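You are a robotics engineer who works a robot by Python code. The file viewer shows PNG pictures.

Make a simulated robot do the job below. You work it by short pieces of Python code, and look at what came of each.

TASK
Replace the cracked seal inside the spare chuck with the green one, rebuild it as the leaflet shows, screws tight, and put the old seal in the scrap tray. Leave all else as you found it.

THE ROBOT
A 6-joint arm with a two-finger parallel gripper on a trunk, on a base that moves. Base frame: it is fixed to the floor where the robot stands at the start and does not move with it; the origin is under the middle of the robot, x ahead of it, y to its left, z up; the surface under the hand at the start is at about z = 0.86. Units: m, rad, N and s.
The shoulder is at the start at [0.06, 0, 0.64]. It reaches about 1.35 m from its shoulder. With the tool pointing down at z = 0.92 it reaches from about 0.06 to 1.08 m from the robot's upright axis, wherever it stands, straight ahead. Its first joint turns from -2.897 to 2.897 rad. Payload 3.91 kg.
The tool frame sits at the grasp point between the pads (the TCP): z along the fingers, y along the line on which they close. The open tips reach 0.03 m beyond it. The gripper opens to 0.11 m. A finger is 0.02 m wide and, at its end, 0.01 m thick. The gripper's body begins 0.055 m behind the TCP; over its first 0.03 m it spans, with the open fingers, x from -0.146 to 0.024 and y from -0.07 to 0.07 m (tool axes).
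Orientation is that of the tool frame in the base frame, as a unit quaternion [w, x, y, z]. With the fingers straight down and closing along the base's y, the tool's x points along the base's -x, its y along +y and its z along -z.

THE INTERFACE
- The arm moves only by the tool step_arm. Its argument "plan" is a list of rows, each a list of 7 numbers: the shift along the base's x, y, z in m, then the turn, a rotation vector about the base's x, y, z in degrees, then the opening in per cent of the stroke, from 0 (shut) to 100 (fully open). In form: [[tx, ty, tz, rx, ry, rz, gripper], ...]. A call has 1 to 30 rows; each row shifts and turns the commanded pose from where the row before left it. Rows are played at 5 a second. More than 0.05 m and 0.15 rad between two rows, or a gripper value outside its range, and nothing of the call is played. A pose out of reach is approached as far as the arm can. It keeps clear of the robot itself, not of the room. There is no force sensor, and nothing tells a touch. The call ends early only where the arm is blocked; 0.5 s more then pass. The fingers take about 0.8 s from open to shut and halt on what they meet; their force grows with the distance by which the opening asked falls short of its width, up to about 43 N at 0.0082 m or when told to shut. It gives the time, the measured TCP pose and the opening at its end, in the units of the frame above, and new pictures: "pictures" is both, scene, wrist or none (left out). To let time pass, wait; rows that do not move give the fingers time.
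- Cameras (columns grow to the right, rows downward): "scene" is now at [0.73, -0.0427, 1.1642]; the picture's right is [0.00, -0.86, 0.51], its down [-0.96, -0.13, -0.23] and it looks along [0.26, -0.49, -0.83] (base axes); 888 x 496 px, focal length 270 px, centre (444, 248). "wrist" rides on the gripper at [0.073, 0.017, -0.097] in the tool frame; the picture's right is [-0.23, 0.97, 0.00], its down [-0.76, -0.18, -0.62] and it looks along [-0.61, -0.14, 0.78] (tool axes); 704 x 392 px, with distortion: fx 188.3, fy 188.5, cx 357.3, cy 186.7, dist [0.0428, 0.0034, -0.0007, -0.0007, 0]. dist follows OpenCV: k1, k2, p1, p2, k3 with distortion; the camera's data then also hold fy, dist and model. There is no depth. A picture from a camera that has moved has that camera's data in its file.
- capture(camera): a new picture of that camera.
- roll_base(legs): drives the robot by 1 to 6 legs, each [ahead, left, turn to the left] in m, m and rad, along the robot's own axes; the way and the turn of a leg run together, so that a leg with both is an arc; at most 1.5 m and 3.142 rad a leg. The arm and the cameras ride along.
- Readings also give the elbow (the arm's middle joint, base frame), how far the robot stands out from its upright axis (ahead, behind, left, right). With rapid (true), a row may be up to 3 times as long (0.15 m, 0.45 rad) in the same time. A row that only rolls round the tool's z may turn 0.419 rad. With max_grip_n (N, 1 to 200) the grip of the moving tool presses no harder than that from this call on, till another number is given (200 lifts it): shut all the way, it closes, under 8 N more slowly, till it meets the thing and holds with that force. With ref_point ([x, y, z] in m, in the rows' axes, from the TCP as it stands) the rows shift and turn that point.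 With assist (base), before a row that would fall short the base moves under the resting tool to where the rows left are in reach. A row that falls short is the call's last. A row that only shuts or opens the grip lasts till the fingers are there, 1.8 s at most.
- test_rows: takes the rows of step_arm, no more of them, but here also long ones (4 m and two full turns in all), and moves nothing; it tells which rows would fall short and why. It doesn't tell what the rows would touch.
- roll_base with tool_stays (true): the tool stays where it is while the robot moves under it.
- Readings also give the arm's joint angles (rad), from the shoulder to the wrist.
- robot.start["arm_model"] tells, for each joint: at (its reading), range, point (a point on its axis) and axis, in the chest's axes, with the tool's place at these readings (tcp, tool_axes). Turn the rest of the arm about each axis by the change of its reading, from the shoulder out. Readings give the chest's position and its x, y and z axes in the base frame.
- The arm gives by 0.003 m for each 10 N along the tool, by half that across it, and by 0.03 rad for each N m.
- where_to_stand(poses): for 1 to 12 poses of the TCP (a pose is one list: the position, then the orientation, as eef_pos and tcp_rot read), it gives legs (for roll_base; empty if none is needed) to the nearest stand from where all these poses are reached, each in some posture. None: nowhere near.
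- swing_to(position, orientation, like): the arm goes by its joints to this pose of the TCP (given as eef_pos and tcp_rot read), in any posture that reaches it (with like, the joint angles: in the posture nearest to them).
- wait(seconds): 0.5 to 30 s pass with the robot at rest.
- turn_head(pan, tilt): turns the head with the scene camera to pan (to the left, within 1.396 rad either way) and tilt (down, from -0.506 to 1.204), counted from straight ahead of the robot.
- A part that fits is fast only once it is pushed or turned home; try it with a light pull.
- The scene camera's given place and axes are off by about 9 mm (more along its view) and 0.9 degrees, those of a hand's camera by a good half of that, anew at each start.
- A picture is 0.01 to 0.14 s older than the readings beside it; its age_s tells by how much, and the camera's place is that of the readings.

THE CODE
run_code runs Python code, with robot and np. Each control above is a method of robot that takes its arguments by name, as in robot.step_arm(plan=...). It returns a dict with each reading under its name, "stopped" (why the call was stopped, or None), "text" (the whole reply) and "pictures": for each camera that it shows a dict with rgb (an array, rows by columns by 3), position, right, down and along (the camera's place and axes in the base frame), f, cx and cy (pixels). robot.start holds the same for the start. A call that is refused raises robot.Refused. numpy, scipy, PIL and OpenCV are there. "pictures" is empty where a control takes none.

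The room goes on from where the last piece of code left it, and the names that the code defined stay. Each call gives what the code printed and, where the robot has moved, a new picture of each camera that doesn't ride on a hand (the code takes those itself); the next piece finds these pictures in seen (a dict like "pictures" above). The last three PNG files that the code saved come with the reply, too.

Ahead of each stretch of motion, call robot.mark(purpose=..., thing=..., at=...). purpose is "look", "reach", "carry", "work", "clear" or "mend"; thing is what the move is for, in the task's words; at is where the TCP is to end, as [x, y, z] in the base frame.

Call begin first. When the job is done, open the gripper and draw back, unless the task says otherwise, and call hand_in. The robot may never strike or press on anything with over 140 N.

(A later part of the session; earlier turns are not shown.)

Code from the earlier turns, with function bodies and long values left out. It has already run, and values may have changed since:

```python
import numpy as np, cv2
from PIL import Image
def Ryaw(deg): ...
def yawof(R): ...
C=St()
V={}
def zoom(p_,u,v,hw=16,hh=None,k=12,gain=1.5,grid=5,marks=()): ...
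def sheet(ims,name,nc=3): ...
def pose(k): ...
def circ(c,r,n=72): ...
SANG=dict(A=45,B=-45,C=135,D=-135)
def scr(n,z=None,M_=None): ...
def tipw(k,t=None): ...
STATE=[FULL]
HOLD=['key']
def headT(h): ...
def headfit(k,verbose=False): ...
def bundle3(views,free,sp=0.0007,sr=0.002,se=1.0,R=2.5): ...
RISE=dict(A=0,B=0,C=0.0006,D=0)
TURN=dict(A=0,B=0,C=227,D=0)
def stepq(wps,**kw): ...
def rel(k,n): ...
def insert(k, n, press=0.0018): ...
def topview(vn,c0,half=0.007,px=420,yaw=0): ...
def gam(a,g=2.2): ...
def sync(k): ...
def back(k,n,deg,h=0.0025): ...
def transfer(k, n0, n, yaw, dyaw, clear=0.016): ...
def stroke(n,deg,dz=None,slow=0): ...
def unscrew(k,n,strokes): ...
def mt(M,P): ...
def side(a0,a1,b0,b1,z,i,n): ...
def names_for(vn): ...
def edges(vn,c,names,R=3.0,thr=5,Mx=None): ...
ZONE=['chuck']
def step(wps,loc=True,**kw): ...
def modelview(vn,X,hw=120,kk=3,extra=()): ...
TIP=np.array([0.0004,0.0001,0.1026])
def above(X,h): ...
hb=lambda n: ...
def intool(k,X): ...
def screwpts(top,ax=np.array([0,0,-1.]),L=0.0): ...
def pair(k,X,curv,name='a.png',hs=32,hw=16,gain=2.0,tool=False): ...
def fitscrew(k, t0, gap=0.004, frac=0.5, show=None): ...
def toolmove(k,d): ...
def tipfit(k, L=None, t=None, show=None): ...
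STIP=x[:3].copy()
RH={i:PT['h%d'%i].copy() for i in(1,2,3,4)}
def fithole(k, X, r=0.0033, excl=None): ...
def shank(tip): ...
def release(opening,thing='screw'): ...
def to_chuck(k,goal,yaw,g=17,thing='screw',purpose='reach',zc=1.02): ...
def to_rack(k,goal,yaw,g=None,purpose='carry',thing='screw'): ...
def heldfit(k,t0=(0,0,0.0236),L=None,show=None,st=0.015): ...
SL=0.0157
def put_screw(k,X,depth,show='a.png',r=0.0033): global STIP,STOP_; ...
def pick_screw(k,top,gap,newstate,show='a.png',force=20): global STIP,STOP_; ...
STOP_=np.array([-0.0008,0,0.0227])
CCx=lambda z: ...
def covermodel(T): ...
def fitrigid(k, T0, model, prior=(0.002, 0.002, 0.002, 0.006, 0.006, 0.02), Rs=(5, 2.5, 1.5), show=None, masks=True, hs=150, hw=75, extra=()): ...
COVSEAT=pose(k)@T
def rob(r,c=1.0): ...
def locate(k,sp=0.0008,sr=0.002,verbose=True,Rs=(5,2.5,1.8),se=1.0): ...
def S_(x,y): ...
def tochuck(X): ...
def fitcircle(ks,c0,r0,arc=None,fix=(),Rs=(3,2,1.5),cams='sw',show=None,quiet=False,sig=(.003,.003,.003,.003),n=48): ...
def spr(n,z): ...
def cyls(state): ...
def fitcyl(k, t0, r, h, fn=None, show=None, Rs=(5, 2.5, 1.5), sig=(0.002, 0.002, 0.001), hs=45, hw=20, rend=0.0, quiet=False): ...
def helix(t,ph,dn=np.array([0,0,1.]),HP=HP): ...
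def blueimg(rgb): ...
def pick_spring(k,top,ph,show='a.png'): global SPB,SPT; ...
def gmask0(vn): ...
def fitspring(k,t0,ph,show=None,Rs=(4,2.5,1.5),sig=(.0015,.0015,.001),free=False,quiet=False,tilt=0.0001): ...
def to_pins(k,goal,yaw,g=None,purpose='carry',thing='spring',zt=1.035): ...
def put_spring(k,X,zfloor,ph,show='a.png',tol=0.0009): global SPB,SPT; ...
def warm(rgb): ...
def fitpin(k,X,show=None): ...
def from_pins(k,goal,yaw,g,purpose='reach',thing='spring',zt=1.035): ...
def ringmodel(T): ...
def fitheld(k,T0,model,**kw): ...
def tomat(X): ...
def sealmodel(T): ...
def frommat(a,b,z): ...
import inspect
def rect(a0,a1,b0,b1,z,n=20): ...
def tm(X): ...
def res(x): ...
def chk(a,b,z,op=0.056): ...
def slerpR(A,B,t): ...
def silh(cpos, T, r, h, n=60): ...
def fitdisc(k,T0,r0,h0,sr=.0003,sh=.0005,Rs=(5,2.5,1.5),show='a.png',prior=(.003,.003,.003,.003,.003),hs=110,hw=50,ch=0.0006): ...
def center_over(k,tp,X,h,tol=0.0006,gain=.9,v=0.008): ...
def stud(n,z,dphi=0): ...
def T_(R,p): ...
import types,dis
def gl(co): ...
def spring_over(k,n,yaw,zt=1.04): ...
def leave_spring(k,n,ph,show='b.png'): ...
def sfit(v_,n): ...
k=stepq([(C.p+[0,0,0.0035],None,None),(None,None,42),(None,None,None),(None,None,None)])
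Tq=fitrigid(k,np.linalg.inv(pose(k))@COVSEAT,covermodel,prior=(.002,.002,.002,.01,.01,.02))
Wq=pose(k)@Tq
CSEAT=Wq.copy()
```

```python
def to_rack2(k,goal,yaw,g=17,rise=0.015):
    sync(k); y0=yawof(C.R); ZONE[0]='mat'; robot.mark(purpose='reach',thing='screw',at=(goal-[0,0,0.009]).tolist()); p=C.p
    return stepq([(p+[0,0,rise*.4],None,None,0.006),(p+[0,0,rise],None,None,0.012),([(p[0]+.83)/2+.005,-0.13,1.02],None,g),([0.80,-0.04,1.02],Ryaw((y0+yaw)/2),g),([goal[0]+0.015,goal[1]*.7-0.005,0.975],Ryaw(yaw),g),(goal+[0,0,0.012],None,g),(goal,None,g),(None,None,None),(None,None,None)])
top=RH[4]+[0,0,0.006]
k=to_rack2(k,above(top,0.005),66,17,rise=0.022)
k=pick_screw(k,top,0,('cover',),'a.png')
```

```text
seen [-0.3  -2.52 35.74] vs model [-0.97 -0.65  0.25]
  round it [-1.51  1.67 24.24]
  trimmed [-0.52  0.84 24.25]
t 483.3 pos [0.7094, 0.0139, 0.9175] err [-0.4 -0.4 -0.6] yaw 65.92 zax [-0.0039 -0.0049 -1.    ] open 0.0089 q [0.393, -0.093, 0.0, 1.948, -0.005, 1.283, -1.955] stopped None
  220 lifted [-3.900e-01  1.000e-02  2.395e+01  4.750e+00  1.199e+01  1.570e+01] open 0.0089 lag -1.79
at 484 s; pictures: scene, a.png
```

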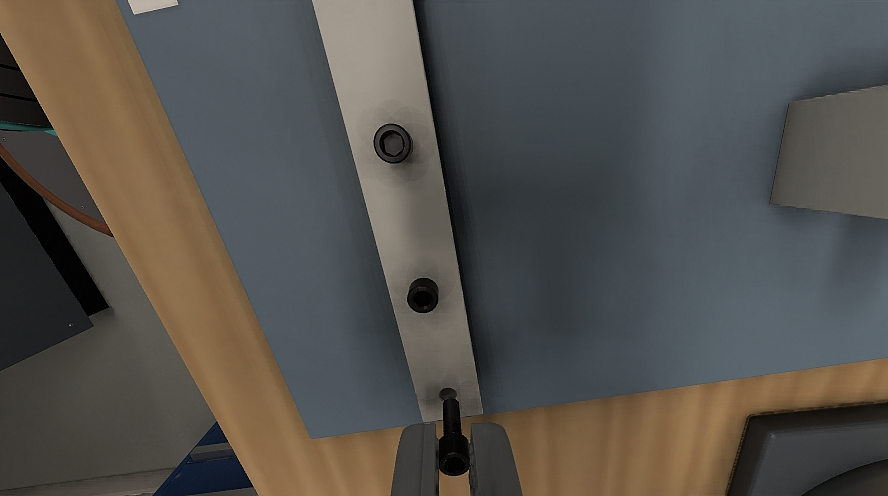

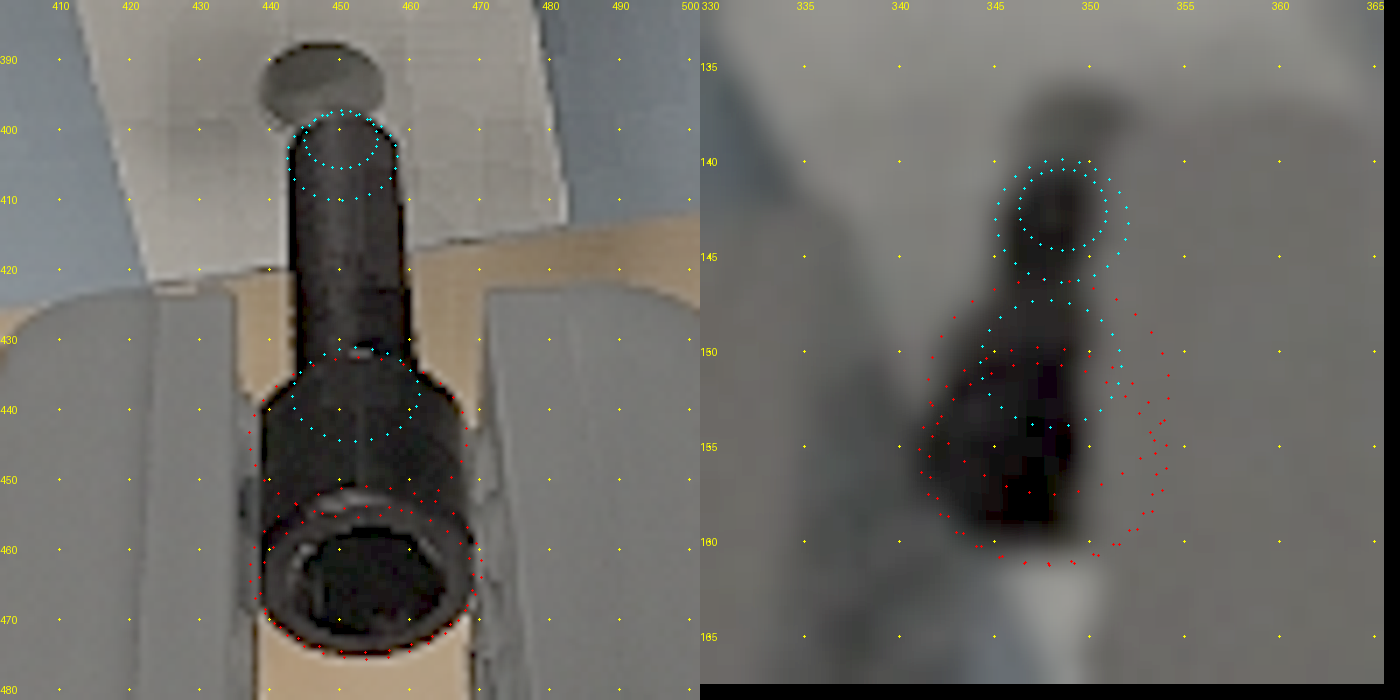

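```python
def chole(n): a_=np.radians(SANG[n]); return (CSEAT@[0.036*np.cos(a_),0.036*np.sin(a_),0,1])[:3]
def screw_over(k,n,yaw,zc=1.025):
    sync(k); y0=yawof(C.R); ZONE[0]='chuck'; Rn=Ryaw(yaw); goal=chole(n)+[0,0,0.004]-Rn@STIP; p=C.p
    robot.mark(purpose='carry',thing='screw',at=(goal-[0,0,0.0155]).tolist())
    return stepq([([p[0]+0.02,p[1]*.6-0.01,0.99],None,None),([0.80,-0.04,zc],Ryaw((y0+yaw)/2),None),([(goal[0]+.83)/2+.005,-0.13,zc],Ryaw(yaw),None),(goal+[0,0,0.022],None,None),(goal,None,None,0.008),(None,None,None),(None,None,None)])
k=screw_over(k,'D',46)
k,ok=put_screw(k,chole('D'),0.0115,'a.png'); print(ok)
```

```text
tip [-0.21  0.32 45.65] hole-model [0.35 0.31] tip-hole [-0.55  0.18  4.64]
  222 in [ -0.77   0.08 -11.76] lag -0.26 head in hand [-0.33 -0.04 24.46] [-0.42 -0.03 23.95]
True
at 489 s; pictures: scene, a.png
```

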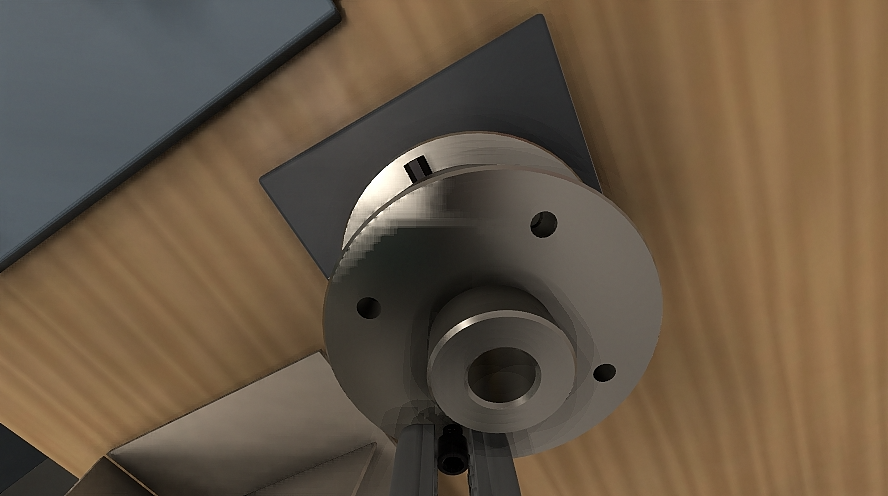

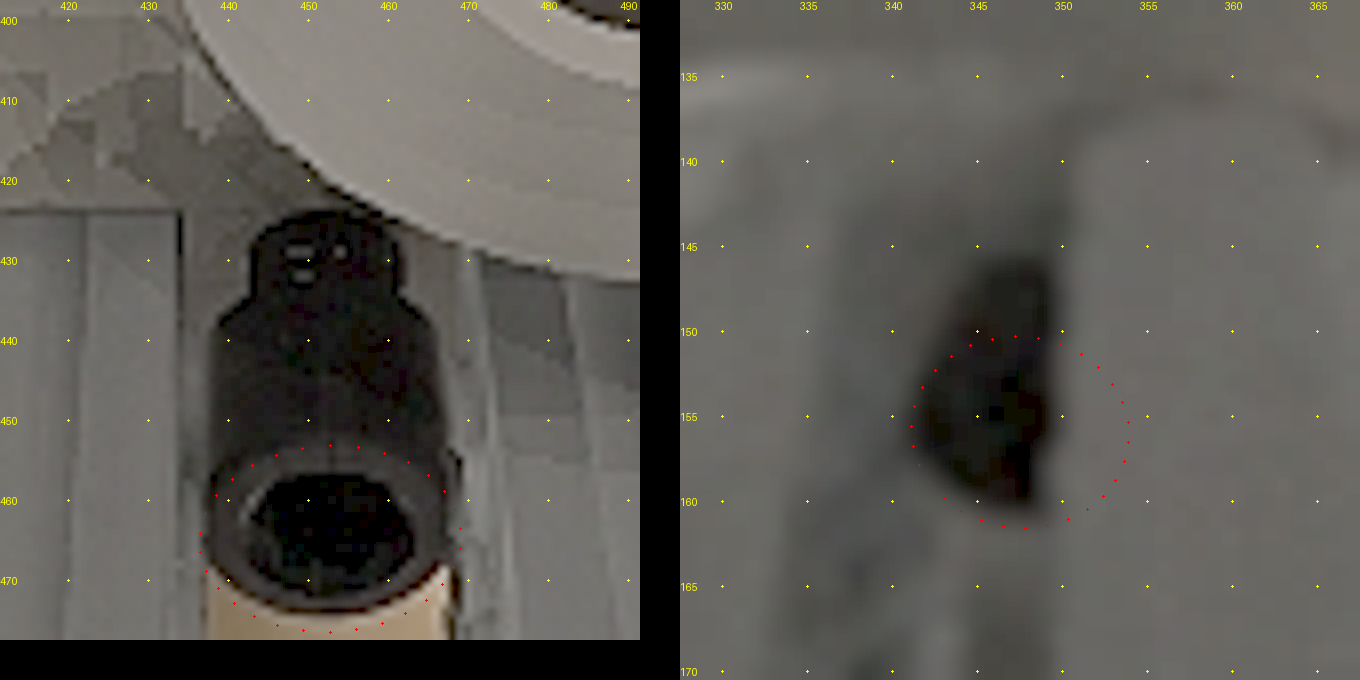

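```python
HEAD={}
def leave_screw(k,n,show='b.png'):
    sync(k); release(15,'screw'); STATE[0]=STATE[0]+(n,)
    k=stepq([(None,None,None),(C.p+[0,0,0.004],None,None,0.004),(C.p+[0,0,0.012],None,None,0.008)])
    X=scr(n,0.951); t=fitscrew(k,intool(k,X),0.004,show=show); HEAD[n]=tipw(k,t); print('  head',n,np.round((HEAD[n]-X)*1000,2)); sync(k)
    return k,abs(HEAD[n][2]-0.951)<0.0015
k,ok=leave_screw(k,'D')
if ok:
    top=RH[3]+[0,0,0.006]; k=to_rack2(k,above(top,0.005),66,17,rise=0.012); k=pick_screw(k,top,0,STATE[0],'a.png')
```

```text
head D [-0.1  -0.22  0.07]
  seen [-0.27  1.37 33.9 ] vs model [0.57 0.36 0.22]
  round it [-0.76 -0.5  25.2 ]
t 496.7 pos [0.7188, 0.0556, 0.9198] err [-0.7 -1.3  1.5] yaw 65.76 zax [-0.0017 -0.0011 -1.    ] open 0.0091 q [0.323, -0.133, 0.0, 1.983, -0.003, 1.288, -1.881] stopped None
  226 lifted [ -0.67   0.06  25.55   1.28 -15.11  15.7 ] open 0.0091 lag 1.43
at 498 s; pictures: scene, b.png, a.png
```

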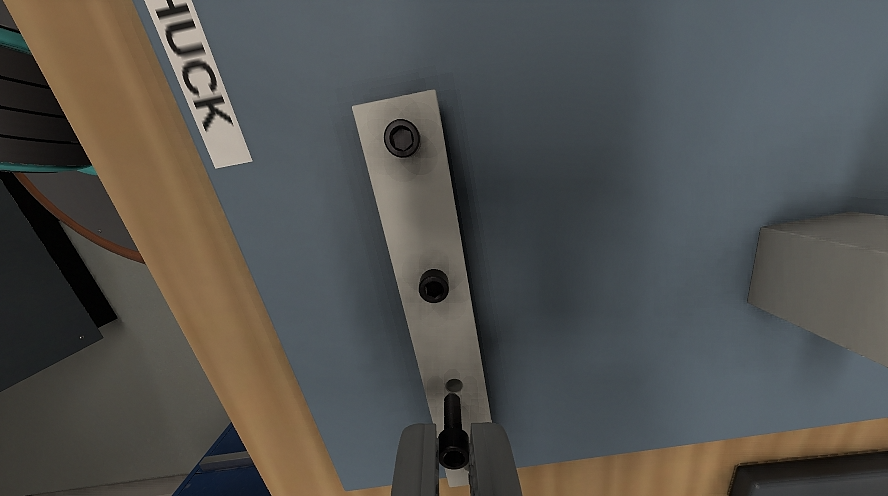

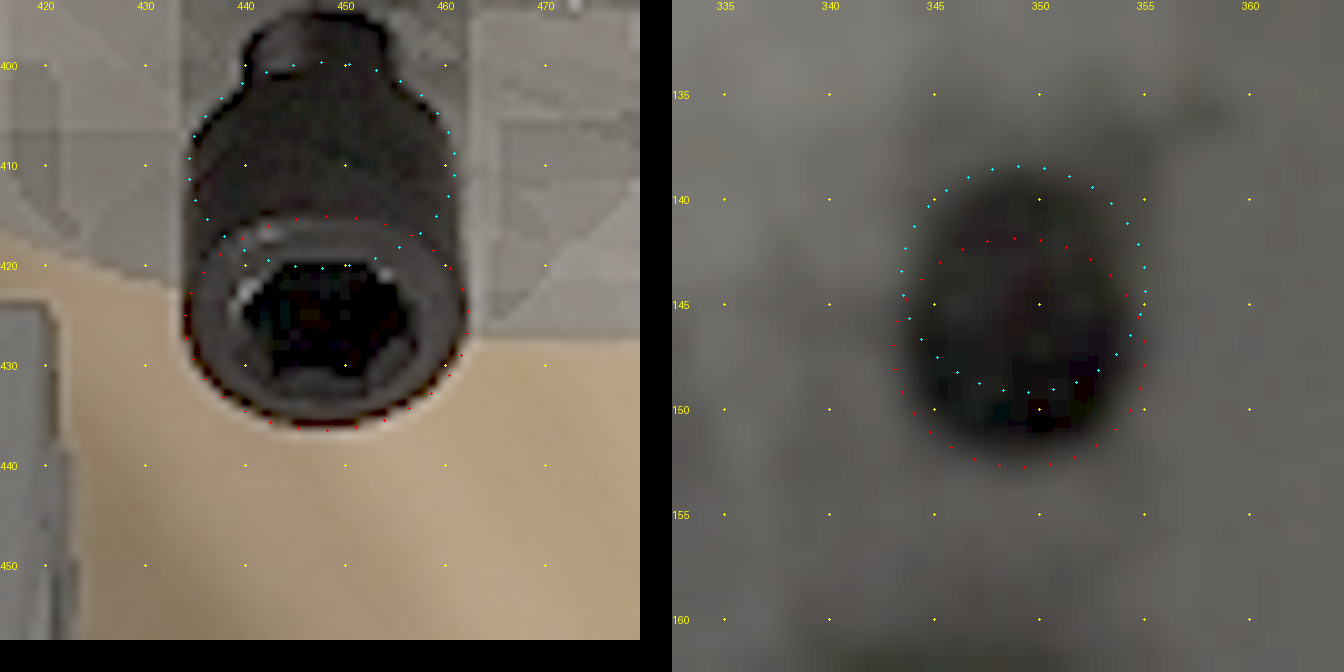

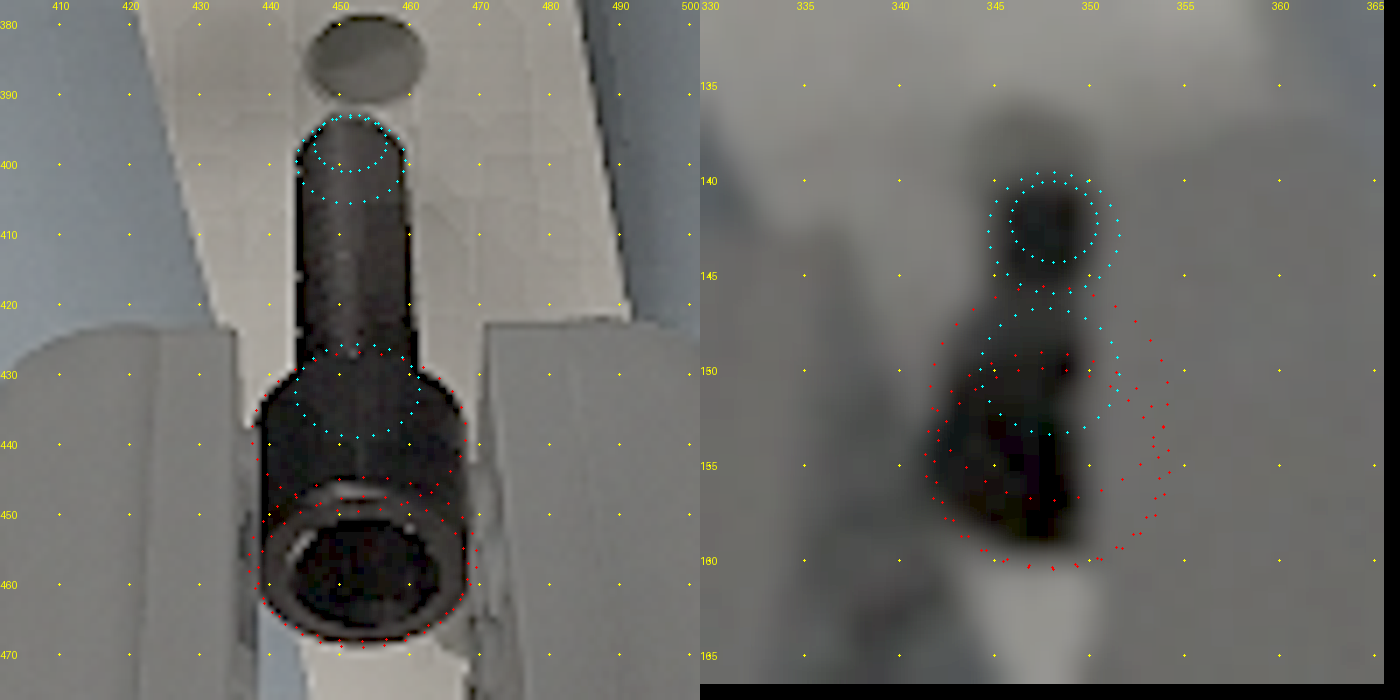

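```python
k=screw_over(k,'A',46)
k,ok=put_screw(k,chole('A'),0.0115,'c.png'); print(ok)
if ok: k,ok=leave_screw(k,'A')
if ok:
    top=RH[2]+[0,0,0.006]; k=to_rack2(k,above(top,0.005),80,17,rise=0.012); k=pick_screw(k,top,0,STATE[0],'a.png')
```

```text
tip [-0.46 -0.15 47.19] hole-model [-0.13 -0.06] tip-hole [-0.74  0.41  4.54]
  tip [-0.46 -0.15 47.19] hole-model [-0.05 -0.05] tip-hole [-0.53  1.19  1.9 ]
  tip [-0.46 -0.15 47.19] hole-model [-0.14 -0.18] tip-hole [ 0.9  -0.72  1.42]
  231 in [  0.06   0.08 -11.02] lag -0.04 head in hand [-0.36 -0.08 26.3 ] [-0.73 -0.07 25.5 ]
True
  head A [-0.57 -0.21  0.25]
  seen [ 0.27  0.21 34.89] vs model [ 0.14 -0.77 -0.04]
  round it [-0.08 -0.15 24.63]
t 511.7 pos [0.7314, 0.1014, 0.9186] err [-0.7  0.9  0. ] yaw 79.86 zax [-2.8e-03  2.0e-04 -1.0e+00] open 0.0087 q [0.239, -0.162, 0.0, 2.014, -0.002, 1.29, -2.047] stopped None
  235 lifted [-0.64 -0.03 24.26 -0.04 -3.88 15.7 ] open 0.0087 lag 0.84
at 513 s; pictures: scene, c.png, b.png, a.png
```

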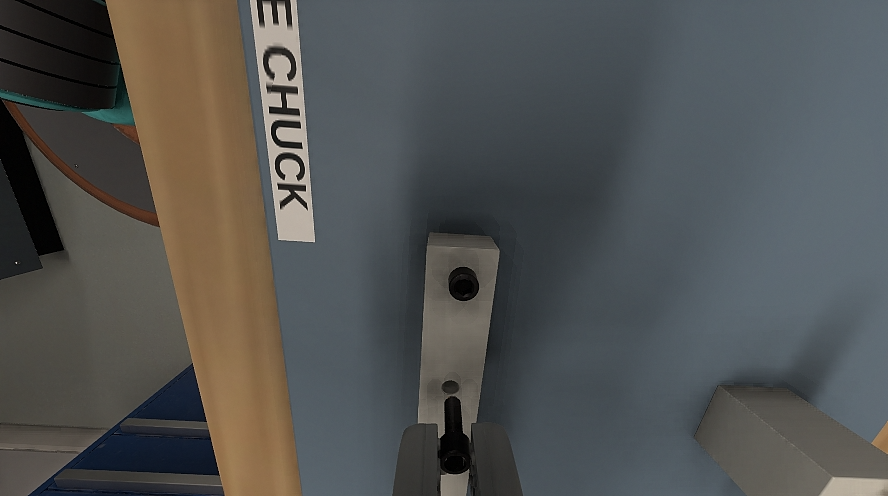

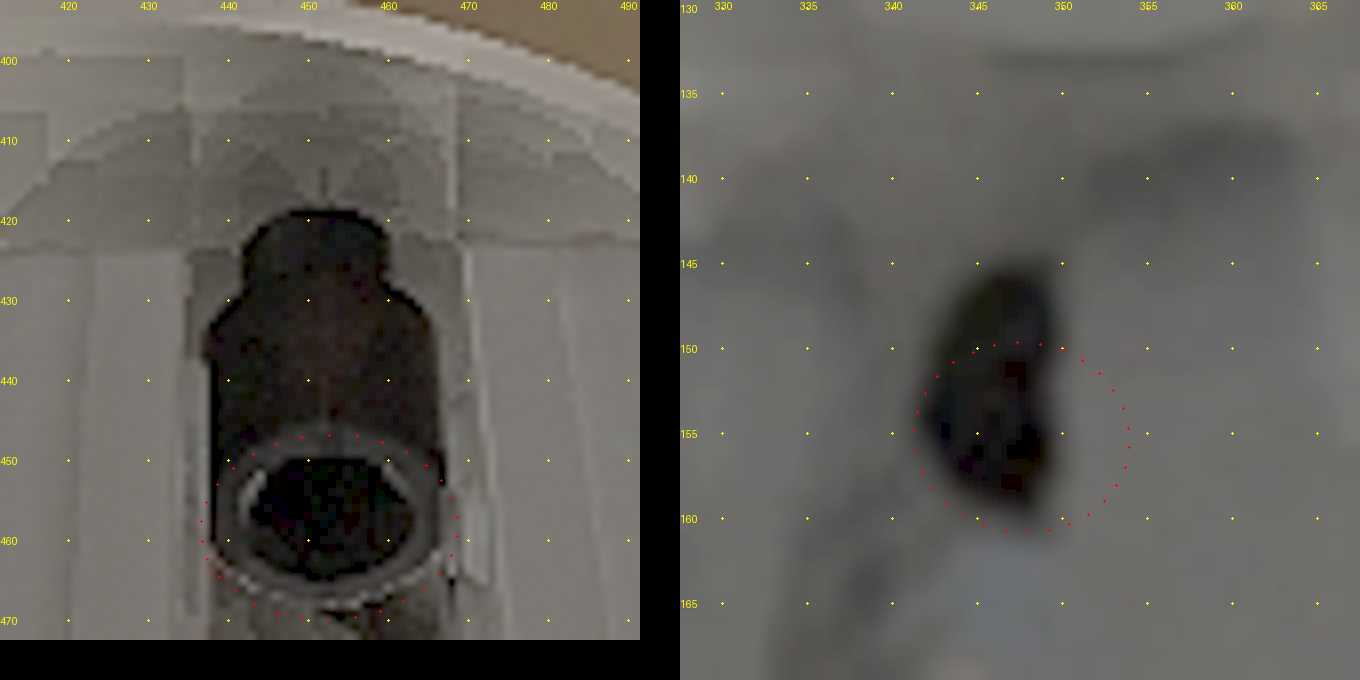

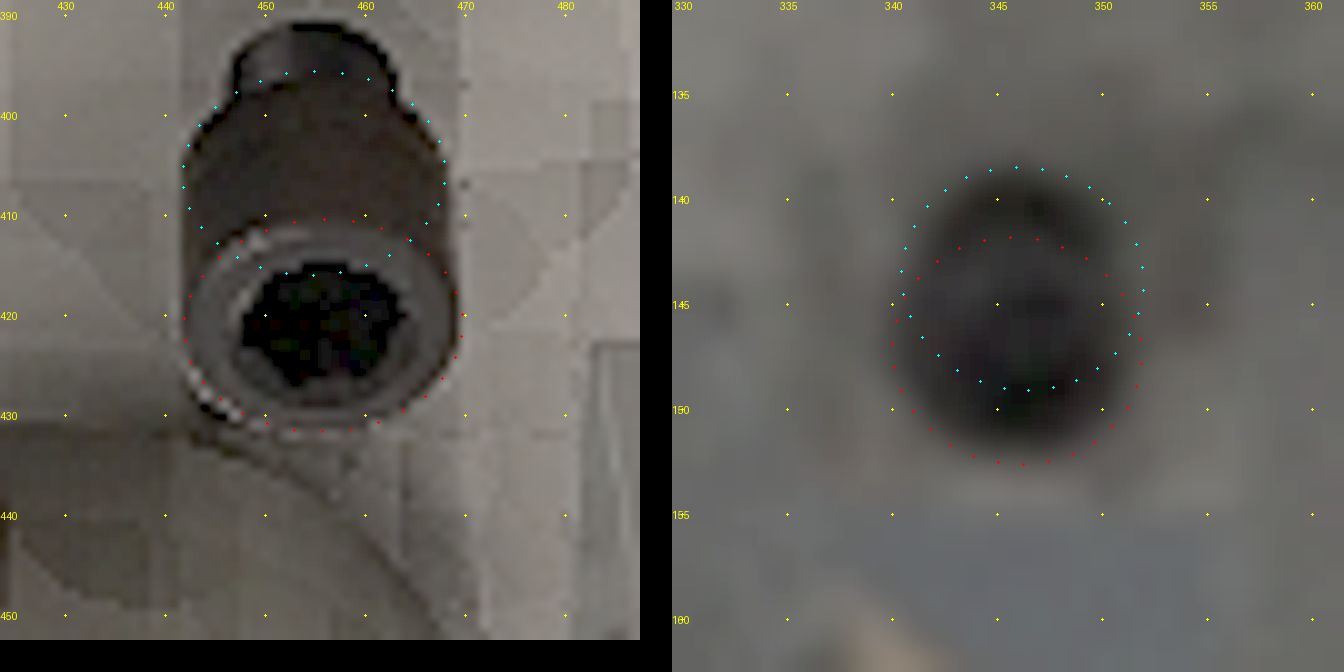

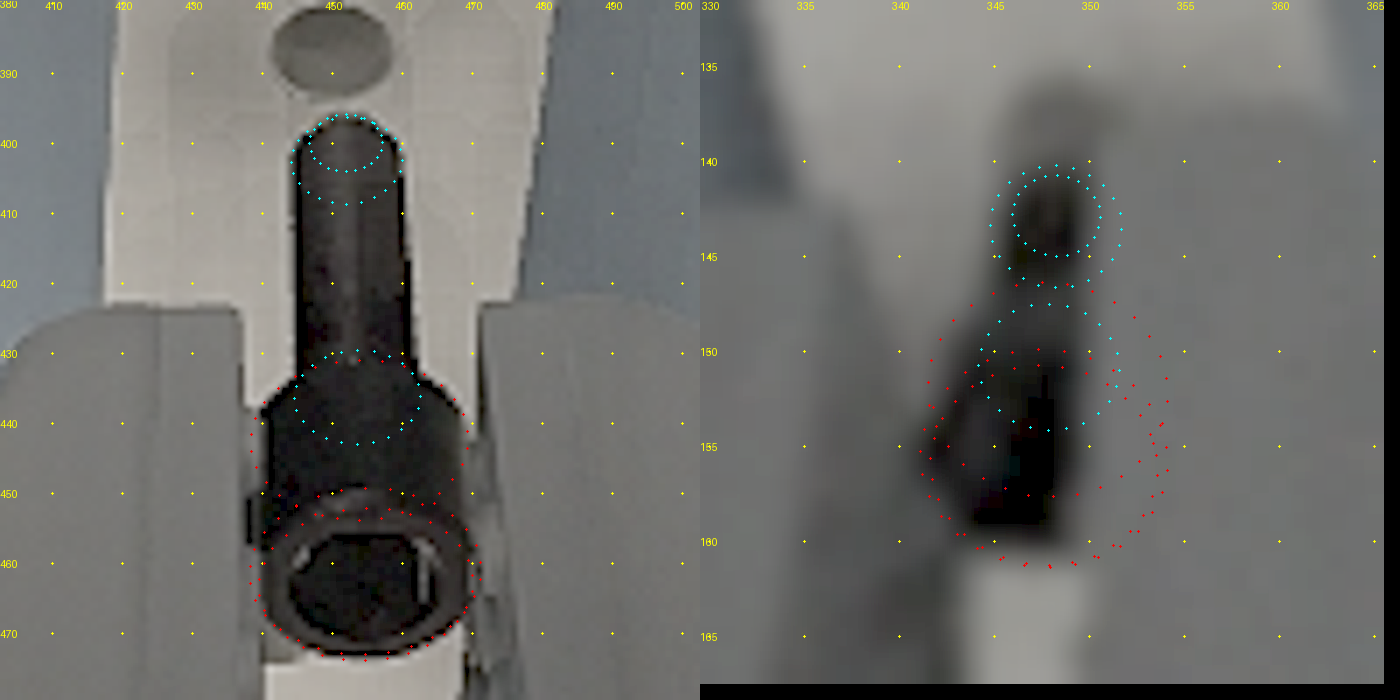

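```python
def put_screw(k,X,depth,show='a.png',r=0.0033):
    global STIP,STOP_
    x,STIP=heldfit(k,STOP_,SL); STOP_=x[:3]; STIP=STIP+[0.0002,0,0]
    for it in range(4):
        H=fithole(k,X,r,shank(STIP)); e=tipw(k,STIP)-H; print('  tip',np.round(STIP*1000,2),'hole-model',np.round((H-X)[:2]*1000,2),'tip-hole',np.round(e*1000,2))
        if np.hypot(*e[:2])<(0.001 if e[2]>0.003 else 0.0012): break
        assert it<3
        sync(k); k=stepq([(C.p-e*[.75,.75,1]+[0,0,0.0018],None,None),(None,None,None)])
    sync(k); lat=-np.array([e[0],e[1],0])*0.7
    k=stepq([(C.p+lat+[0,0,min(0,0.001-e[2])],None,None),(C.p+lat+[0,0,-0.003-e[2]],None,None,0.004),(C.p+lat+[0,0,-depth-e[2]],None,None,0.005),(None,None,None)])
    e=tipw(k,STIP)-H; t=fitscrew(k,STOP_,0); lag=pose(k)[2,3]-C.p[2]; print(' ',k,'in',np.round(e*1000,2),'lag %.2f'%(lag*1000),'head in hand',np.round(t*1000,2),np.round(STOP_*1000,2))
    pair(k,STOP_+[0,0,.008],[circ(STOP_,.0047,30)],show,40,20,tool=True)
    return k,(lag<0.002 and np.linalg.norm(t-STOP_)<0.0015)
k=screw_over(k,'B',99)
k,ok=put_screw(k,chole('B'),0.0115,'c.png'); print(ok)
if ok: k,ok=leave_screw(k,'B')
if ok:
    top=RH[1]+[0,0,0.006]; k=to_rack2(k,above(top,0.005),85,17,rise=0.012); k=pick_screw(k,top,0,STATE[0],'a.png')
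```

```text
tip [-0.22  0.12 46.33] hole-model [-0.12  0.24] tip-hole [-0.6  -1.98  3.53]
  tip [-0.22  0.12 46.33] hole-model [-0.09  0.19] tip-hole [-0.76  0.04  2.32]
  238 in [-2.300e-01 -1.000e-02 -1.189e+01] lag -0.39 head in hand [ 0.17 -0.11 25.1 ] [-5.700e-01  1.000e-02  2.463e+01]
True
  head B [-0.38 -0.06  0.15]
  seen [-1.28  0.04 35.08] vs model [-0.27 -0.85 -0.02]
  round it [-0.18 -0.46 24.39]
t 526.6 pos [0.7425, 0.1441, 0.9183] err [-1.1 -0.4 -0.2] yaw 84.73 zax [ 0.0013 -0.0015 -1.    ] open 0.0086 q [0.152, -0.19, 0.0, 2.039, 0.002, 1.29, -2.046] stopped None
  242 lifted [ 0.28 -0.   23.9  -0.75 -4.64 15.7 ] open 0.0087 lag 0.11
at 528 s; pictures: scene, c.png, b.png, a.png
```

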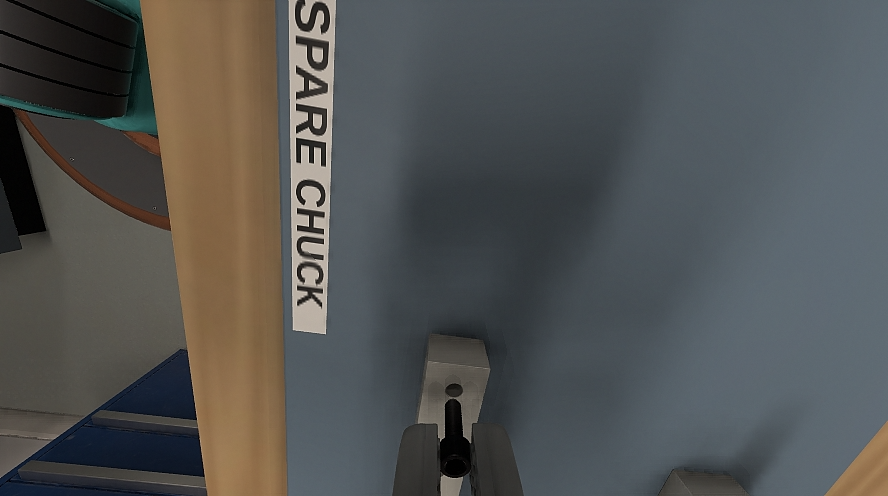

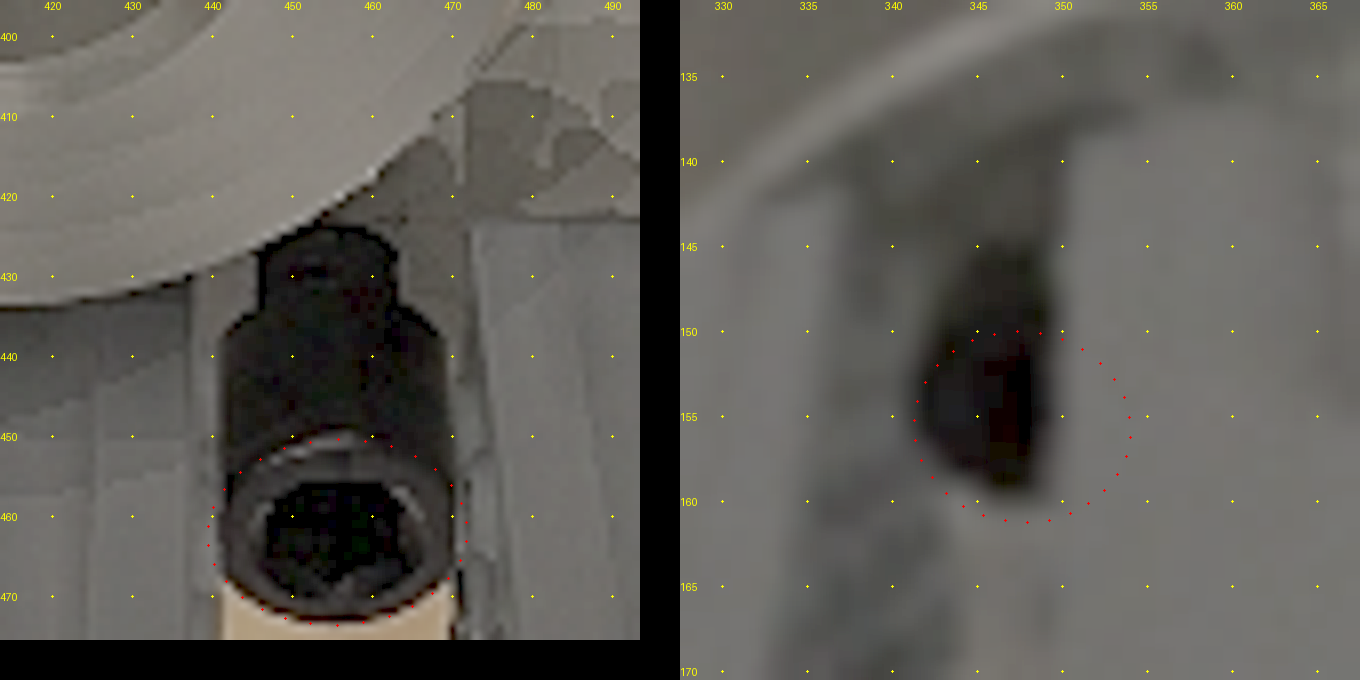

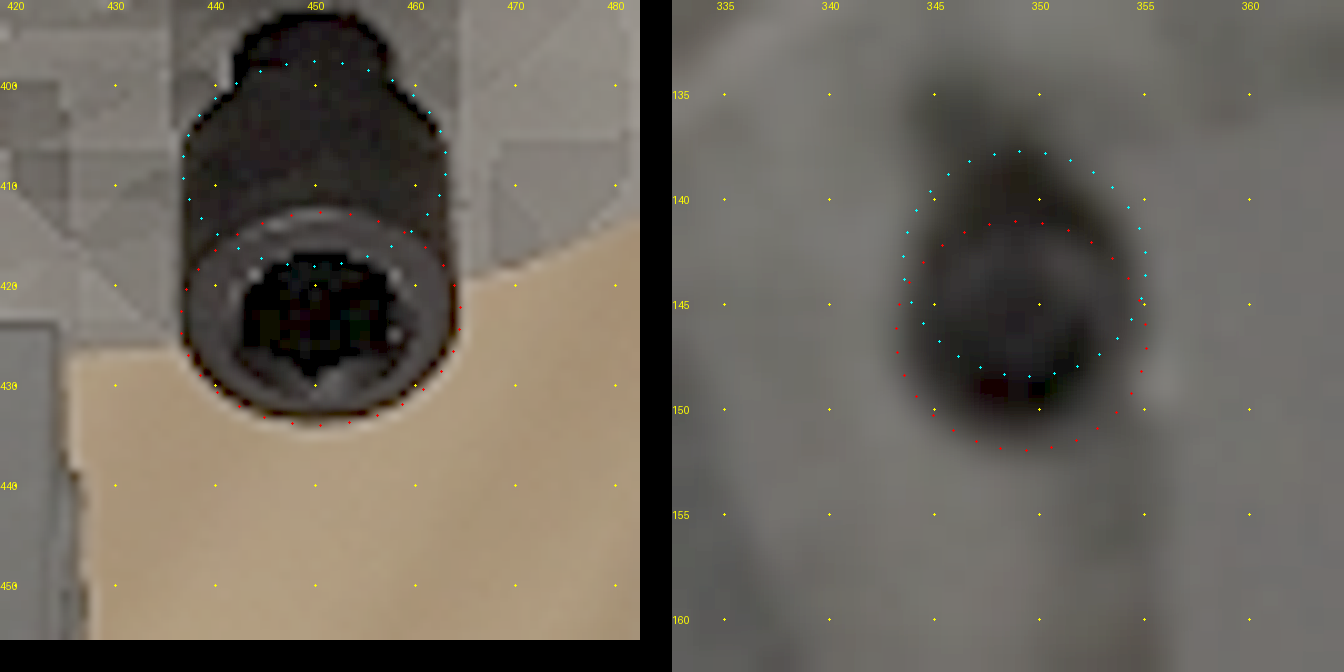

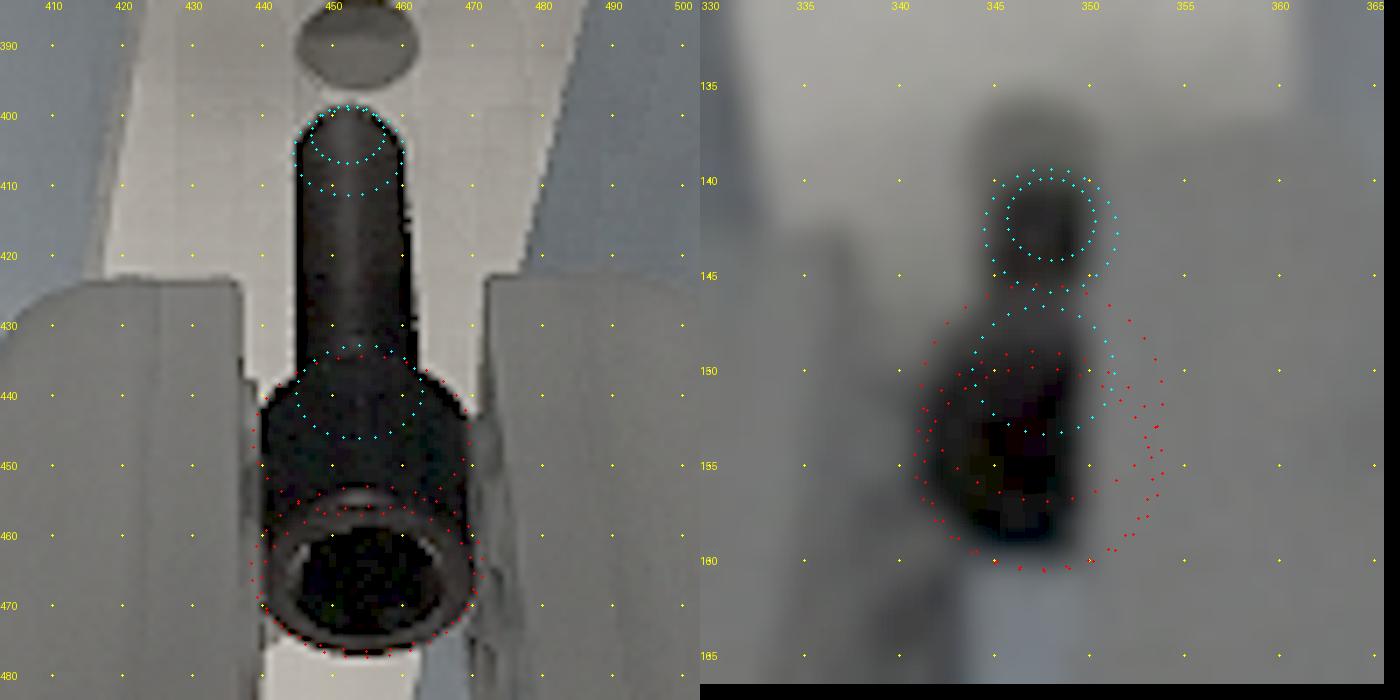

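```python
k=screw_over(k,'C',97)
k,ok=put_screw(k,chole('C'),0.0115,'c.png'); print(ok)
if ok: k,ok=leave_screw(k,'C'); print(ok)
print(RISE,TURN,TIP)
```

```text
tip [ 0.66 -0.09 45.62] hole-model [ 0.3 -0.3] tip-hole [0.41 0.9  2.81]
  244 in [-0.35 -0.75 -9.78] lag 1.72 head in hand [-2.000e-02 -5.000e-02  2.445e+01] [ 0.28  0.05 23.92]
True
  head C [-0.06 -0.6   0.36]
True
{'A': 0.004, 'B': 0.004, 'C': 0.004, 'D': 0.004} {'A': 1489, 'B': 1486, 'C': 1667, 'D': 1484} [4.000e-04 1.000e-04 1.026e-01]
at 534 s; pictures: scene, c.png, b.png
```

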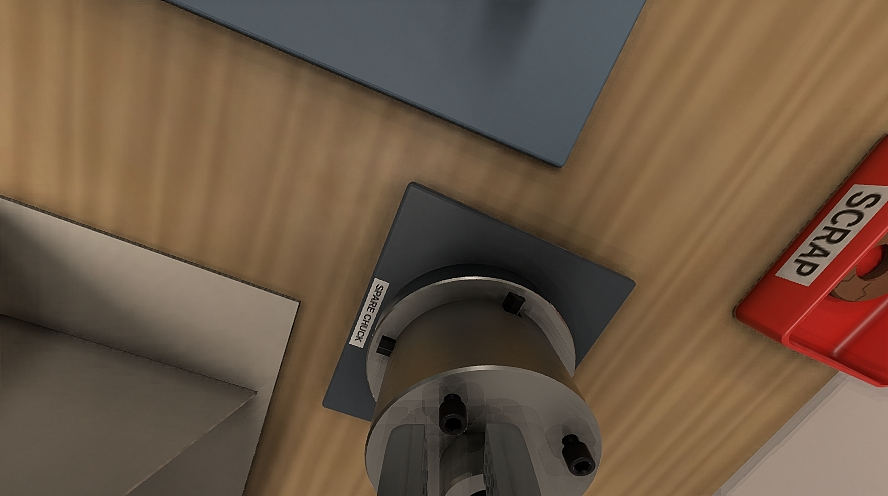

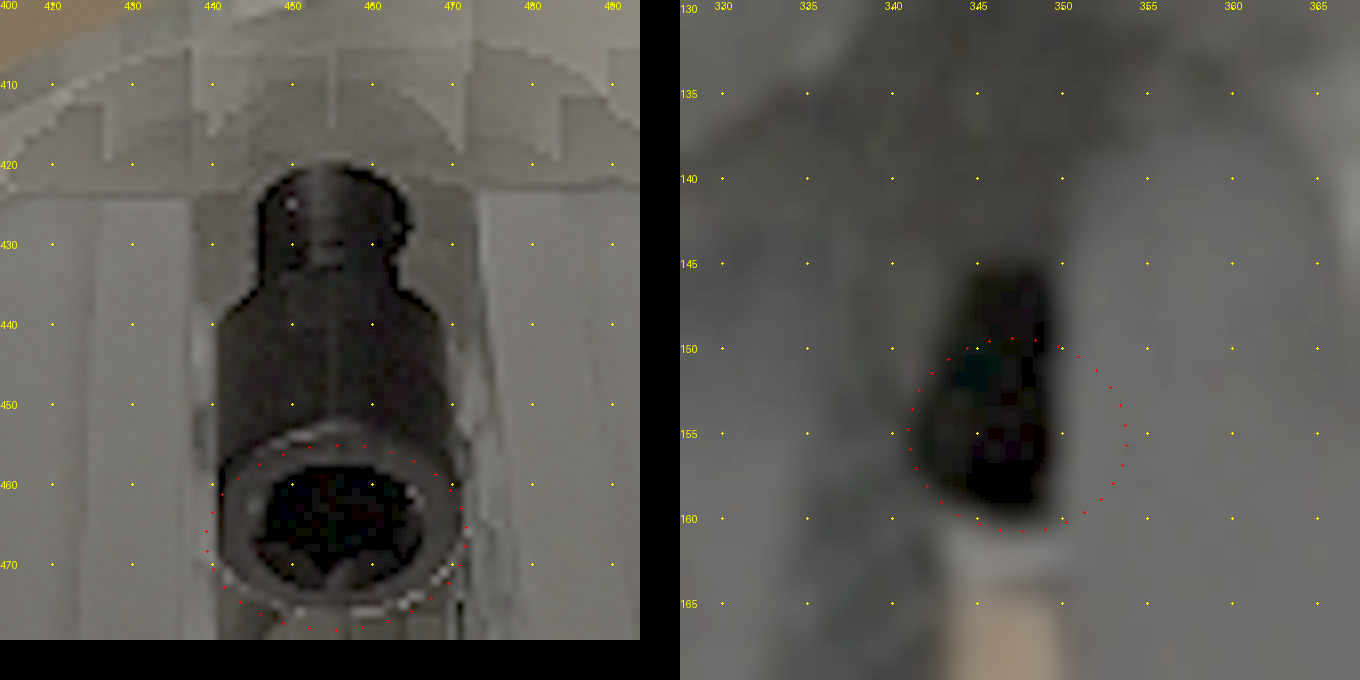

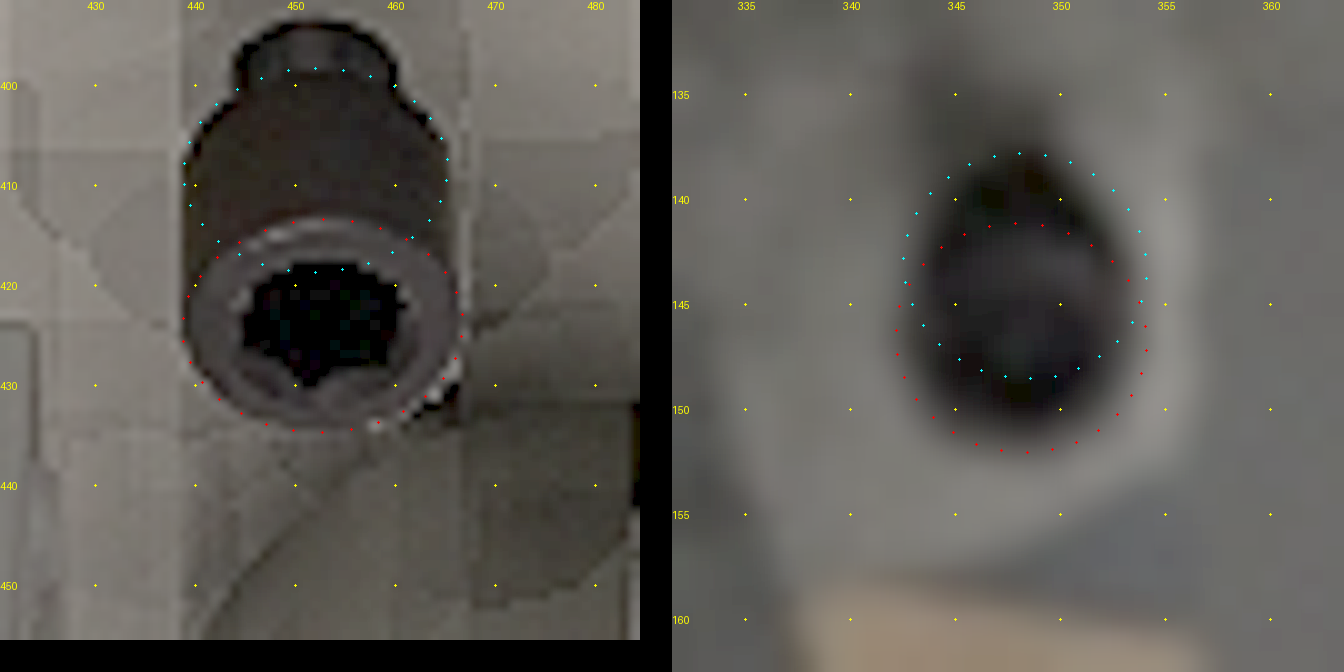

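```python
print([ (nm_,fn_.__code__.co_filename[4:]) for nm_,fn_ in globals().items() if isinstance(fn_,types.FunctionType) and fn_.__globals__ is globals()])
ks=sorted({int(v_[1:]) for v_ in V if v_[1:].isdigit()})
for i in ks:
    if i>94: break
    v_=str(i)
    try: print(v_,np.round(pose(v_)[:3,3],4),round(yawof(pose(v_)[:3,:3]),1),V['s'+v_].get('held'),V['s'+v_]['open'])
    except Exception as ex: print(v_,'-')
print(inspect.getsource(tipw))
```

```text
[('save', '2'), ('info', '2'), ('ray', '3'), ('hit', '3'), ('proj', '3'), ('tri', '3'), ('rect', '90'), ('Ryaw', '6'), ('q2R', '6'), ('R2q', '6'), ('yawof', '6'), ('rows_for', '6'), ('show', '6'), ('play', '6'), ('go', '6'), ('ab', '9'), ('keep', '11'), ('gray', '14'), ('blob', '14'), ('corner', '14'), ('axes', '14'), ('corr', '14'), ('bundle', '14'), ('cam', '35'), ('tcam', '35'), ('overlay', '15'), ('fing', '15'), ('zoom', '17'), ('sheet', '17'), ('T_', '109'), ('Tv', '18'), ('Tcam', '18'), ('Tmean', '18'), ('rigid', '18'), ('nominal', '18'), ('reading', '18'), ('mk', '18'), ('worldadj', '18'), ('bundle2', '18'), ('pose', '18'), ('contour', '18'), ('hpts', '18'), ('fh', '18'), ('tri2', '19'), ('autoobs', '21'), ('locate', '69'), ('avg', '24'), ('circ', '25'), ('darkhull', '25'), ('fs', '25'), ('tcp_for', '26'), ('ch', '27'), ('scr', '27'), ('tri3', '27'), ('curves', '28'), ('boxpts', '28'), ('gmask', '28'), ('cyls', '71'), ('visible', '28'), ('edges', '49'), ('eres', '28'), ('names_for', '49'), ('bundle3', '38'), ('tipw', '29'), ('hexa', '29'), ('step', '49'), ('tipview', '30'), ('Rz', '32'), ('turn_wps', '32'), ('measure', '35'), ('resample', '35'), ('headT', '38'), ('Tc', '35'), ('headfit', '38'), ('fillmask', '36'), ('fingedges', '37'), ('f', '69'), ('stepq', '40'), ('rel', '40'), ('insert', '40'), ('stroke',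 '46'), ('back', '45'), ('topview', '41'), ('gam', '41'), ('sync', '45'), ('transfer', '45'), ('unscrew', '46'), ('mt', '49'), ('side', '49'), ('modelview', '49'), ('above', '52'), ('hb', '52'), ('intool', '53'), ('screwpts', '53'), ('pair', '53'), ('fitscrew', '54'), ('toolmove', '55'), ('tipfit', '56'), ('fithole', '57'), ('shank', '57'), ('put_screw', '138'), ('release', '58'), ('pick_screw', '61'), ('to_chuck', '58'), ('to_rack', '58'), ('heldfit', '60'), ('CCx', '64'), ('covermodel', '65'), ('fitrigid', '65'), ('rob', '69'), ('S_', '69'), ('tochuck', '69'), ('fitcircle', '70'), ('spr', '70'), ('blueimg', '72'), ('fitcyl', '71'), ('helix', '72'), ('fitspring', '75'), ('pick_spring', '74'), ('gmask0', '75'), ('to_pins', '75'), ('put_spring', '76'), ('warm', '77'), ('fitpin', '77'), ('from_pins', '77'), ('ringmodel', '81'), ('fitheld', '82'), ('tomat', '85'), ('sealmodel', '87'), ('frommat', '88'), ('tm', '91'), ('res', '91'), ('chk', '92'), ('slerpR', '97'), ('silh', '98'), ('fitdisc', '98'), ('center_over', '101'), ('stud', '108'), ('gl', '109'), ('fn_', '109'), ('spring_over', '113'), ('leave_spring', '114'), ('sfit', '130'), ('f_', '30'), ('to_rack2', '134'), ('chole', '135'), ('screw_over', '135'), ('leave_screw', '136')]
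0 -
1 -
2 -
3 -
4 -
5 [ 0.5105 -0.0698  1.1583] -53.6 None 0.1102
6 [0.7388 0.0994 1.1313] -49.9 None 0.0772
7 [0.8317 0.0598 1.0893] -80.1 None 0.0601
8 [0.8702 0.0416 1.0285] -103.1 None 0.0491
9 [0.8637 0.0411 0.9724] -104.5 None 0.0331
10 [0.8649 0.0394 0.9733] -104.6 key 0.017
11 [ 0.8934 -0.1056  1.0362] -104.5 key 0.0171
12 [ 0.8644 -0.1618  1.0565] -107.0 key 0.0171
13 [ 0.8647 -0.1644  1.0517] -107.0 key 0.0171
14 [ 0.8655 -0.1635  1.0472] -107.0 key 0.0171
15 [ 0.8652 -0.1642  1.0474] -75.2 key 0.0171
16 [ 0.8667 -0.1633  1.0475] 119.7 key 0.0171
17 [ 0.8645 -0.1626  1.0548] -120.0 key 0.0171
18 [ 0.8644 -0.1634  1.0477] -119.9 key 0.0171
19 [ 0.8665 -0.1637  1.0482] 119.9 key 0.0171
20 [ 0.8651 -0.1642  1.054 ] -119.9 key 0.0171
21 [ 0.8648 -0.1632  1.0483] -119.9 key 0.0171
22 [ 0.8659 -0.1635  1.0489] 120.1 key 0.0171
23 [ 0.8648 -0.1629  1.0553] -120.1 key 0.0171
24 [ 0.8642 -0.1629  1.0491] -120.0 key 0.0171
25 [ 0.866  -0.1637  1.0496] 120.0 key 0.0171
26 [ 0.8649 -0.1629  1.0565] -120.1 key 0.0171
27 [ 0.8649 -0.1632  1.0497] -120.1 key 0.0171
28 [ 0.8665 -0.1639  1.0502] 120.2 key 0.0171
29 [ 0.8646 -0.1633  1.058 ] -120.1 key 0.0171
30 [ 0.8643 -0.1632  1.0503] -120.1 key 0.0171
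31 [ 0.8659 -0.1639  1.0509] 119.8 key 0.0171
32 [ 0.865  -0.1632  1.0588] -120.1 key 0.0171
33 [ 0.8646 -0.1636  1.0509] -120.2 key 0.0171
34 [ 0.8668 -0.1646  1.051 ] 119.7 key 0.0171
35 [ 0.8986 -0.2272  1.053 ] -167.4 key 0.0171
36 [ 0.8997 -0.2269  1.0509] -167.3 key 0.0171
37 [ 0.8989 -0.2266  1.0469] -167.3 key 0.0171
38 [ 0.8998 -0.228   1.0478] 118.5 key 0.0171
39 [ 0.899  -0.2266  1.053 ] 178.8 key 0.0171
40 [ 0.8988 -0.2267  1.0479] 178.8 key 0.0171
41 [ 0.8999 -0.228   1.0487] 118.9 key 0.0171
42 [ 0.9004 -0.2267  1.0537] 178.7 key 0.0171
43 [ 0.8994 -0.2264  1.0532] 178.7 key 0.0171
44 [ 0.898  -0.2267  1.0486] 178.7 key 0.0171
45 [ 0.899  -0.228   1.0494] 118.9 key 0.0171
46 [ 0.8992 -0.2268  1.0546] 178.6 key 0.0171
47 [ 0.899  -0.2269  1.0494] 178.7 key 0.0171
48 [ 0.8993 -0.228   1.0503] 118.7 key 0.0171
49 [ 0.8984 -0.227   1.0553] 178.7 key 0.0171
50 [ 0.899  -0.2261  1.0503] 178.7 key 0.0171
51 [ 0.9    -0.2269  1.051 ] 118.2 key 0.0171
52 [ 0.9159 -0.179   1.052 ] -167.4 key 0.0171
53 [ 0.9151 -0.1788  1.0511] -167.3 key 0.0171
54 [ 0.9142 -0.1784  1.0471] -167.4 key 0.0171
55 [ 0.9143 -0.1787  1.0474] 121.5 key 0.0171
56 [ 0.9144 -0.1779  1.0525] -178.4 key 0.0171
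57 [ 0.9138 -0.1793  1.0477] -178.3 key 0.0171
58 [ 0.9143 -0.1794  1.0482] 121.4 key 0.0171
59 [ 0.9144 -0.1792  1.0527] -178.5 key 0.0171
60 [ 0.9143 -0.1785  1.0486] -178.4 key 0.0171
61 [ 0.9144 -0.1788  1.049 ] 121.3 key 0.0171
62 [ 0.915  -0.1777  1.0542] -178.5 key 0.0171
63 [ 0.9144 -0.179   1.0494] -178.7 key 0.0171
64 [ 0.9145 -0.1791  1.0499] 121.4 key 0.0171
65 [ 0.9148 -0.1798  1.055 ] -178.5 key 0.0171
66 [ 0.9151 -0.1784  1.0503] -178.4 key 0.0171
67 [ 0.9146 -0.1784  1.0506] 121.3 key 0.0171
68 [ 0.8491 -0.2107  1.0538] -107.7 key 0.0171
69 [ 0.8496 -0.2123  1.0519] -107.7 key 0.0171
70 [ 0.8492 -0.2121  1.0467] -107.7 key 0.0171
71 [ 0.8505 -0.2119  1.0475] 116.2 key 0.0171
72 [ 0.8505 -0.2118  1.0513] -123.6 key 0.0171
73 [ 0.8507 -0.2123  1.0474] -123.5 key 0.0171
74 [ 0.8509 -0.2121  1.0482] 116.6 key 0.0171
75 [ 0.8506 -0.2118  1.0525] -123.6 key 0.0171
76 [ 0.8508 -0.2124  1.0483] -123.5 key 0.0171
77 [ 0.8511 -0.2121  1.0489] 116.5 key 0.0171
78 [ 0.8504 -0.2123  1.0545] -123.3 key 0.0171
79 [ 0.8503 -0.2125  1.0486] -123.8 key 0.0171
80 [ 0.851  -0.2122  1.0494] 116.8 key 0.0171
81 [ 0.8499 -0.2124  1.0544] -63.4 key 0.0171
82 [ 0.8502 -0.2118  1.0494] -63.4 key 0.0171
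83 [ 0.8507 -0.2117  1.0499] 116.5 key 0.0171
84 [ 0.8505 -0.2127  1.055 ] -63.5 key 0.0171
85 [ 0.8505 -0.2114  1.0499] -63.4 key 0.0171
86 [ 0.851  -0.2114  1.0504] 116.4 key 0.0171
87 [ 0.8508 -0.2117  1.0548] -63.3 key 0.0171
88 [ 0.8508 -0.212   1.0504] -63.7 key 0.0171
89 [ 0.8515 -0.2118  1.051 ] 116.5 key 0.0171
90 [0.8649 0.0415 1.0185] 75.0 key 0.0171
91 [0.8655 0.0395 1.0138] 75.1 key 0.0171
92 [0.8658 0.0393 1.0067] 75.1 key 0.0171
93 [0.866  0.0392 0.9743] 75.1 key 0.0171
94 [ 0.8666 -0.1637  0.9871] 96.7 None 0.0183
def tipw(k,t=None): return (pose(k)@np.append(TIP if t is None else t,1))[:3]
at 534 s; pictures: none, as the robot has not moved
```

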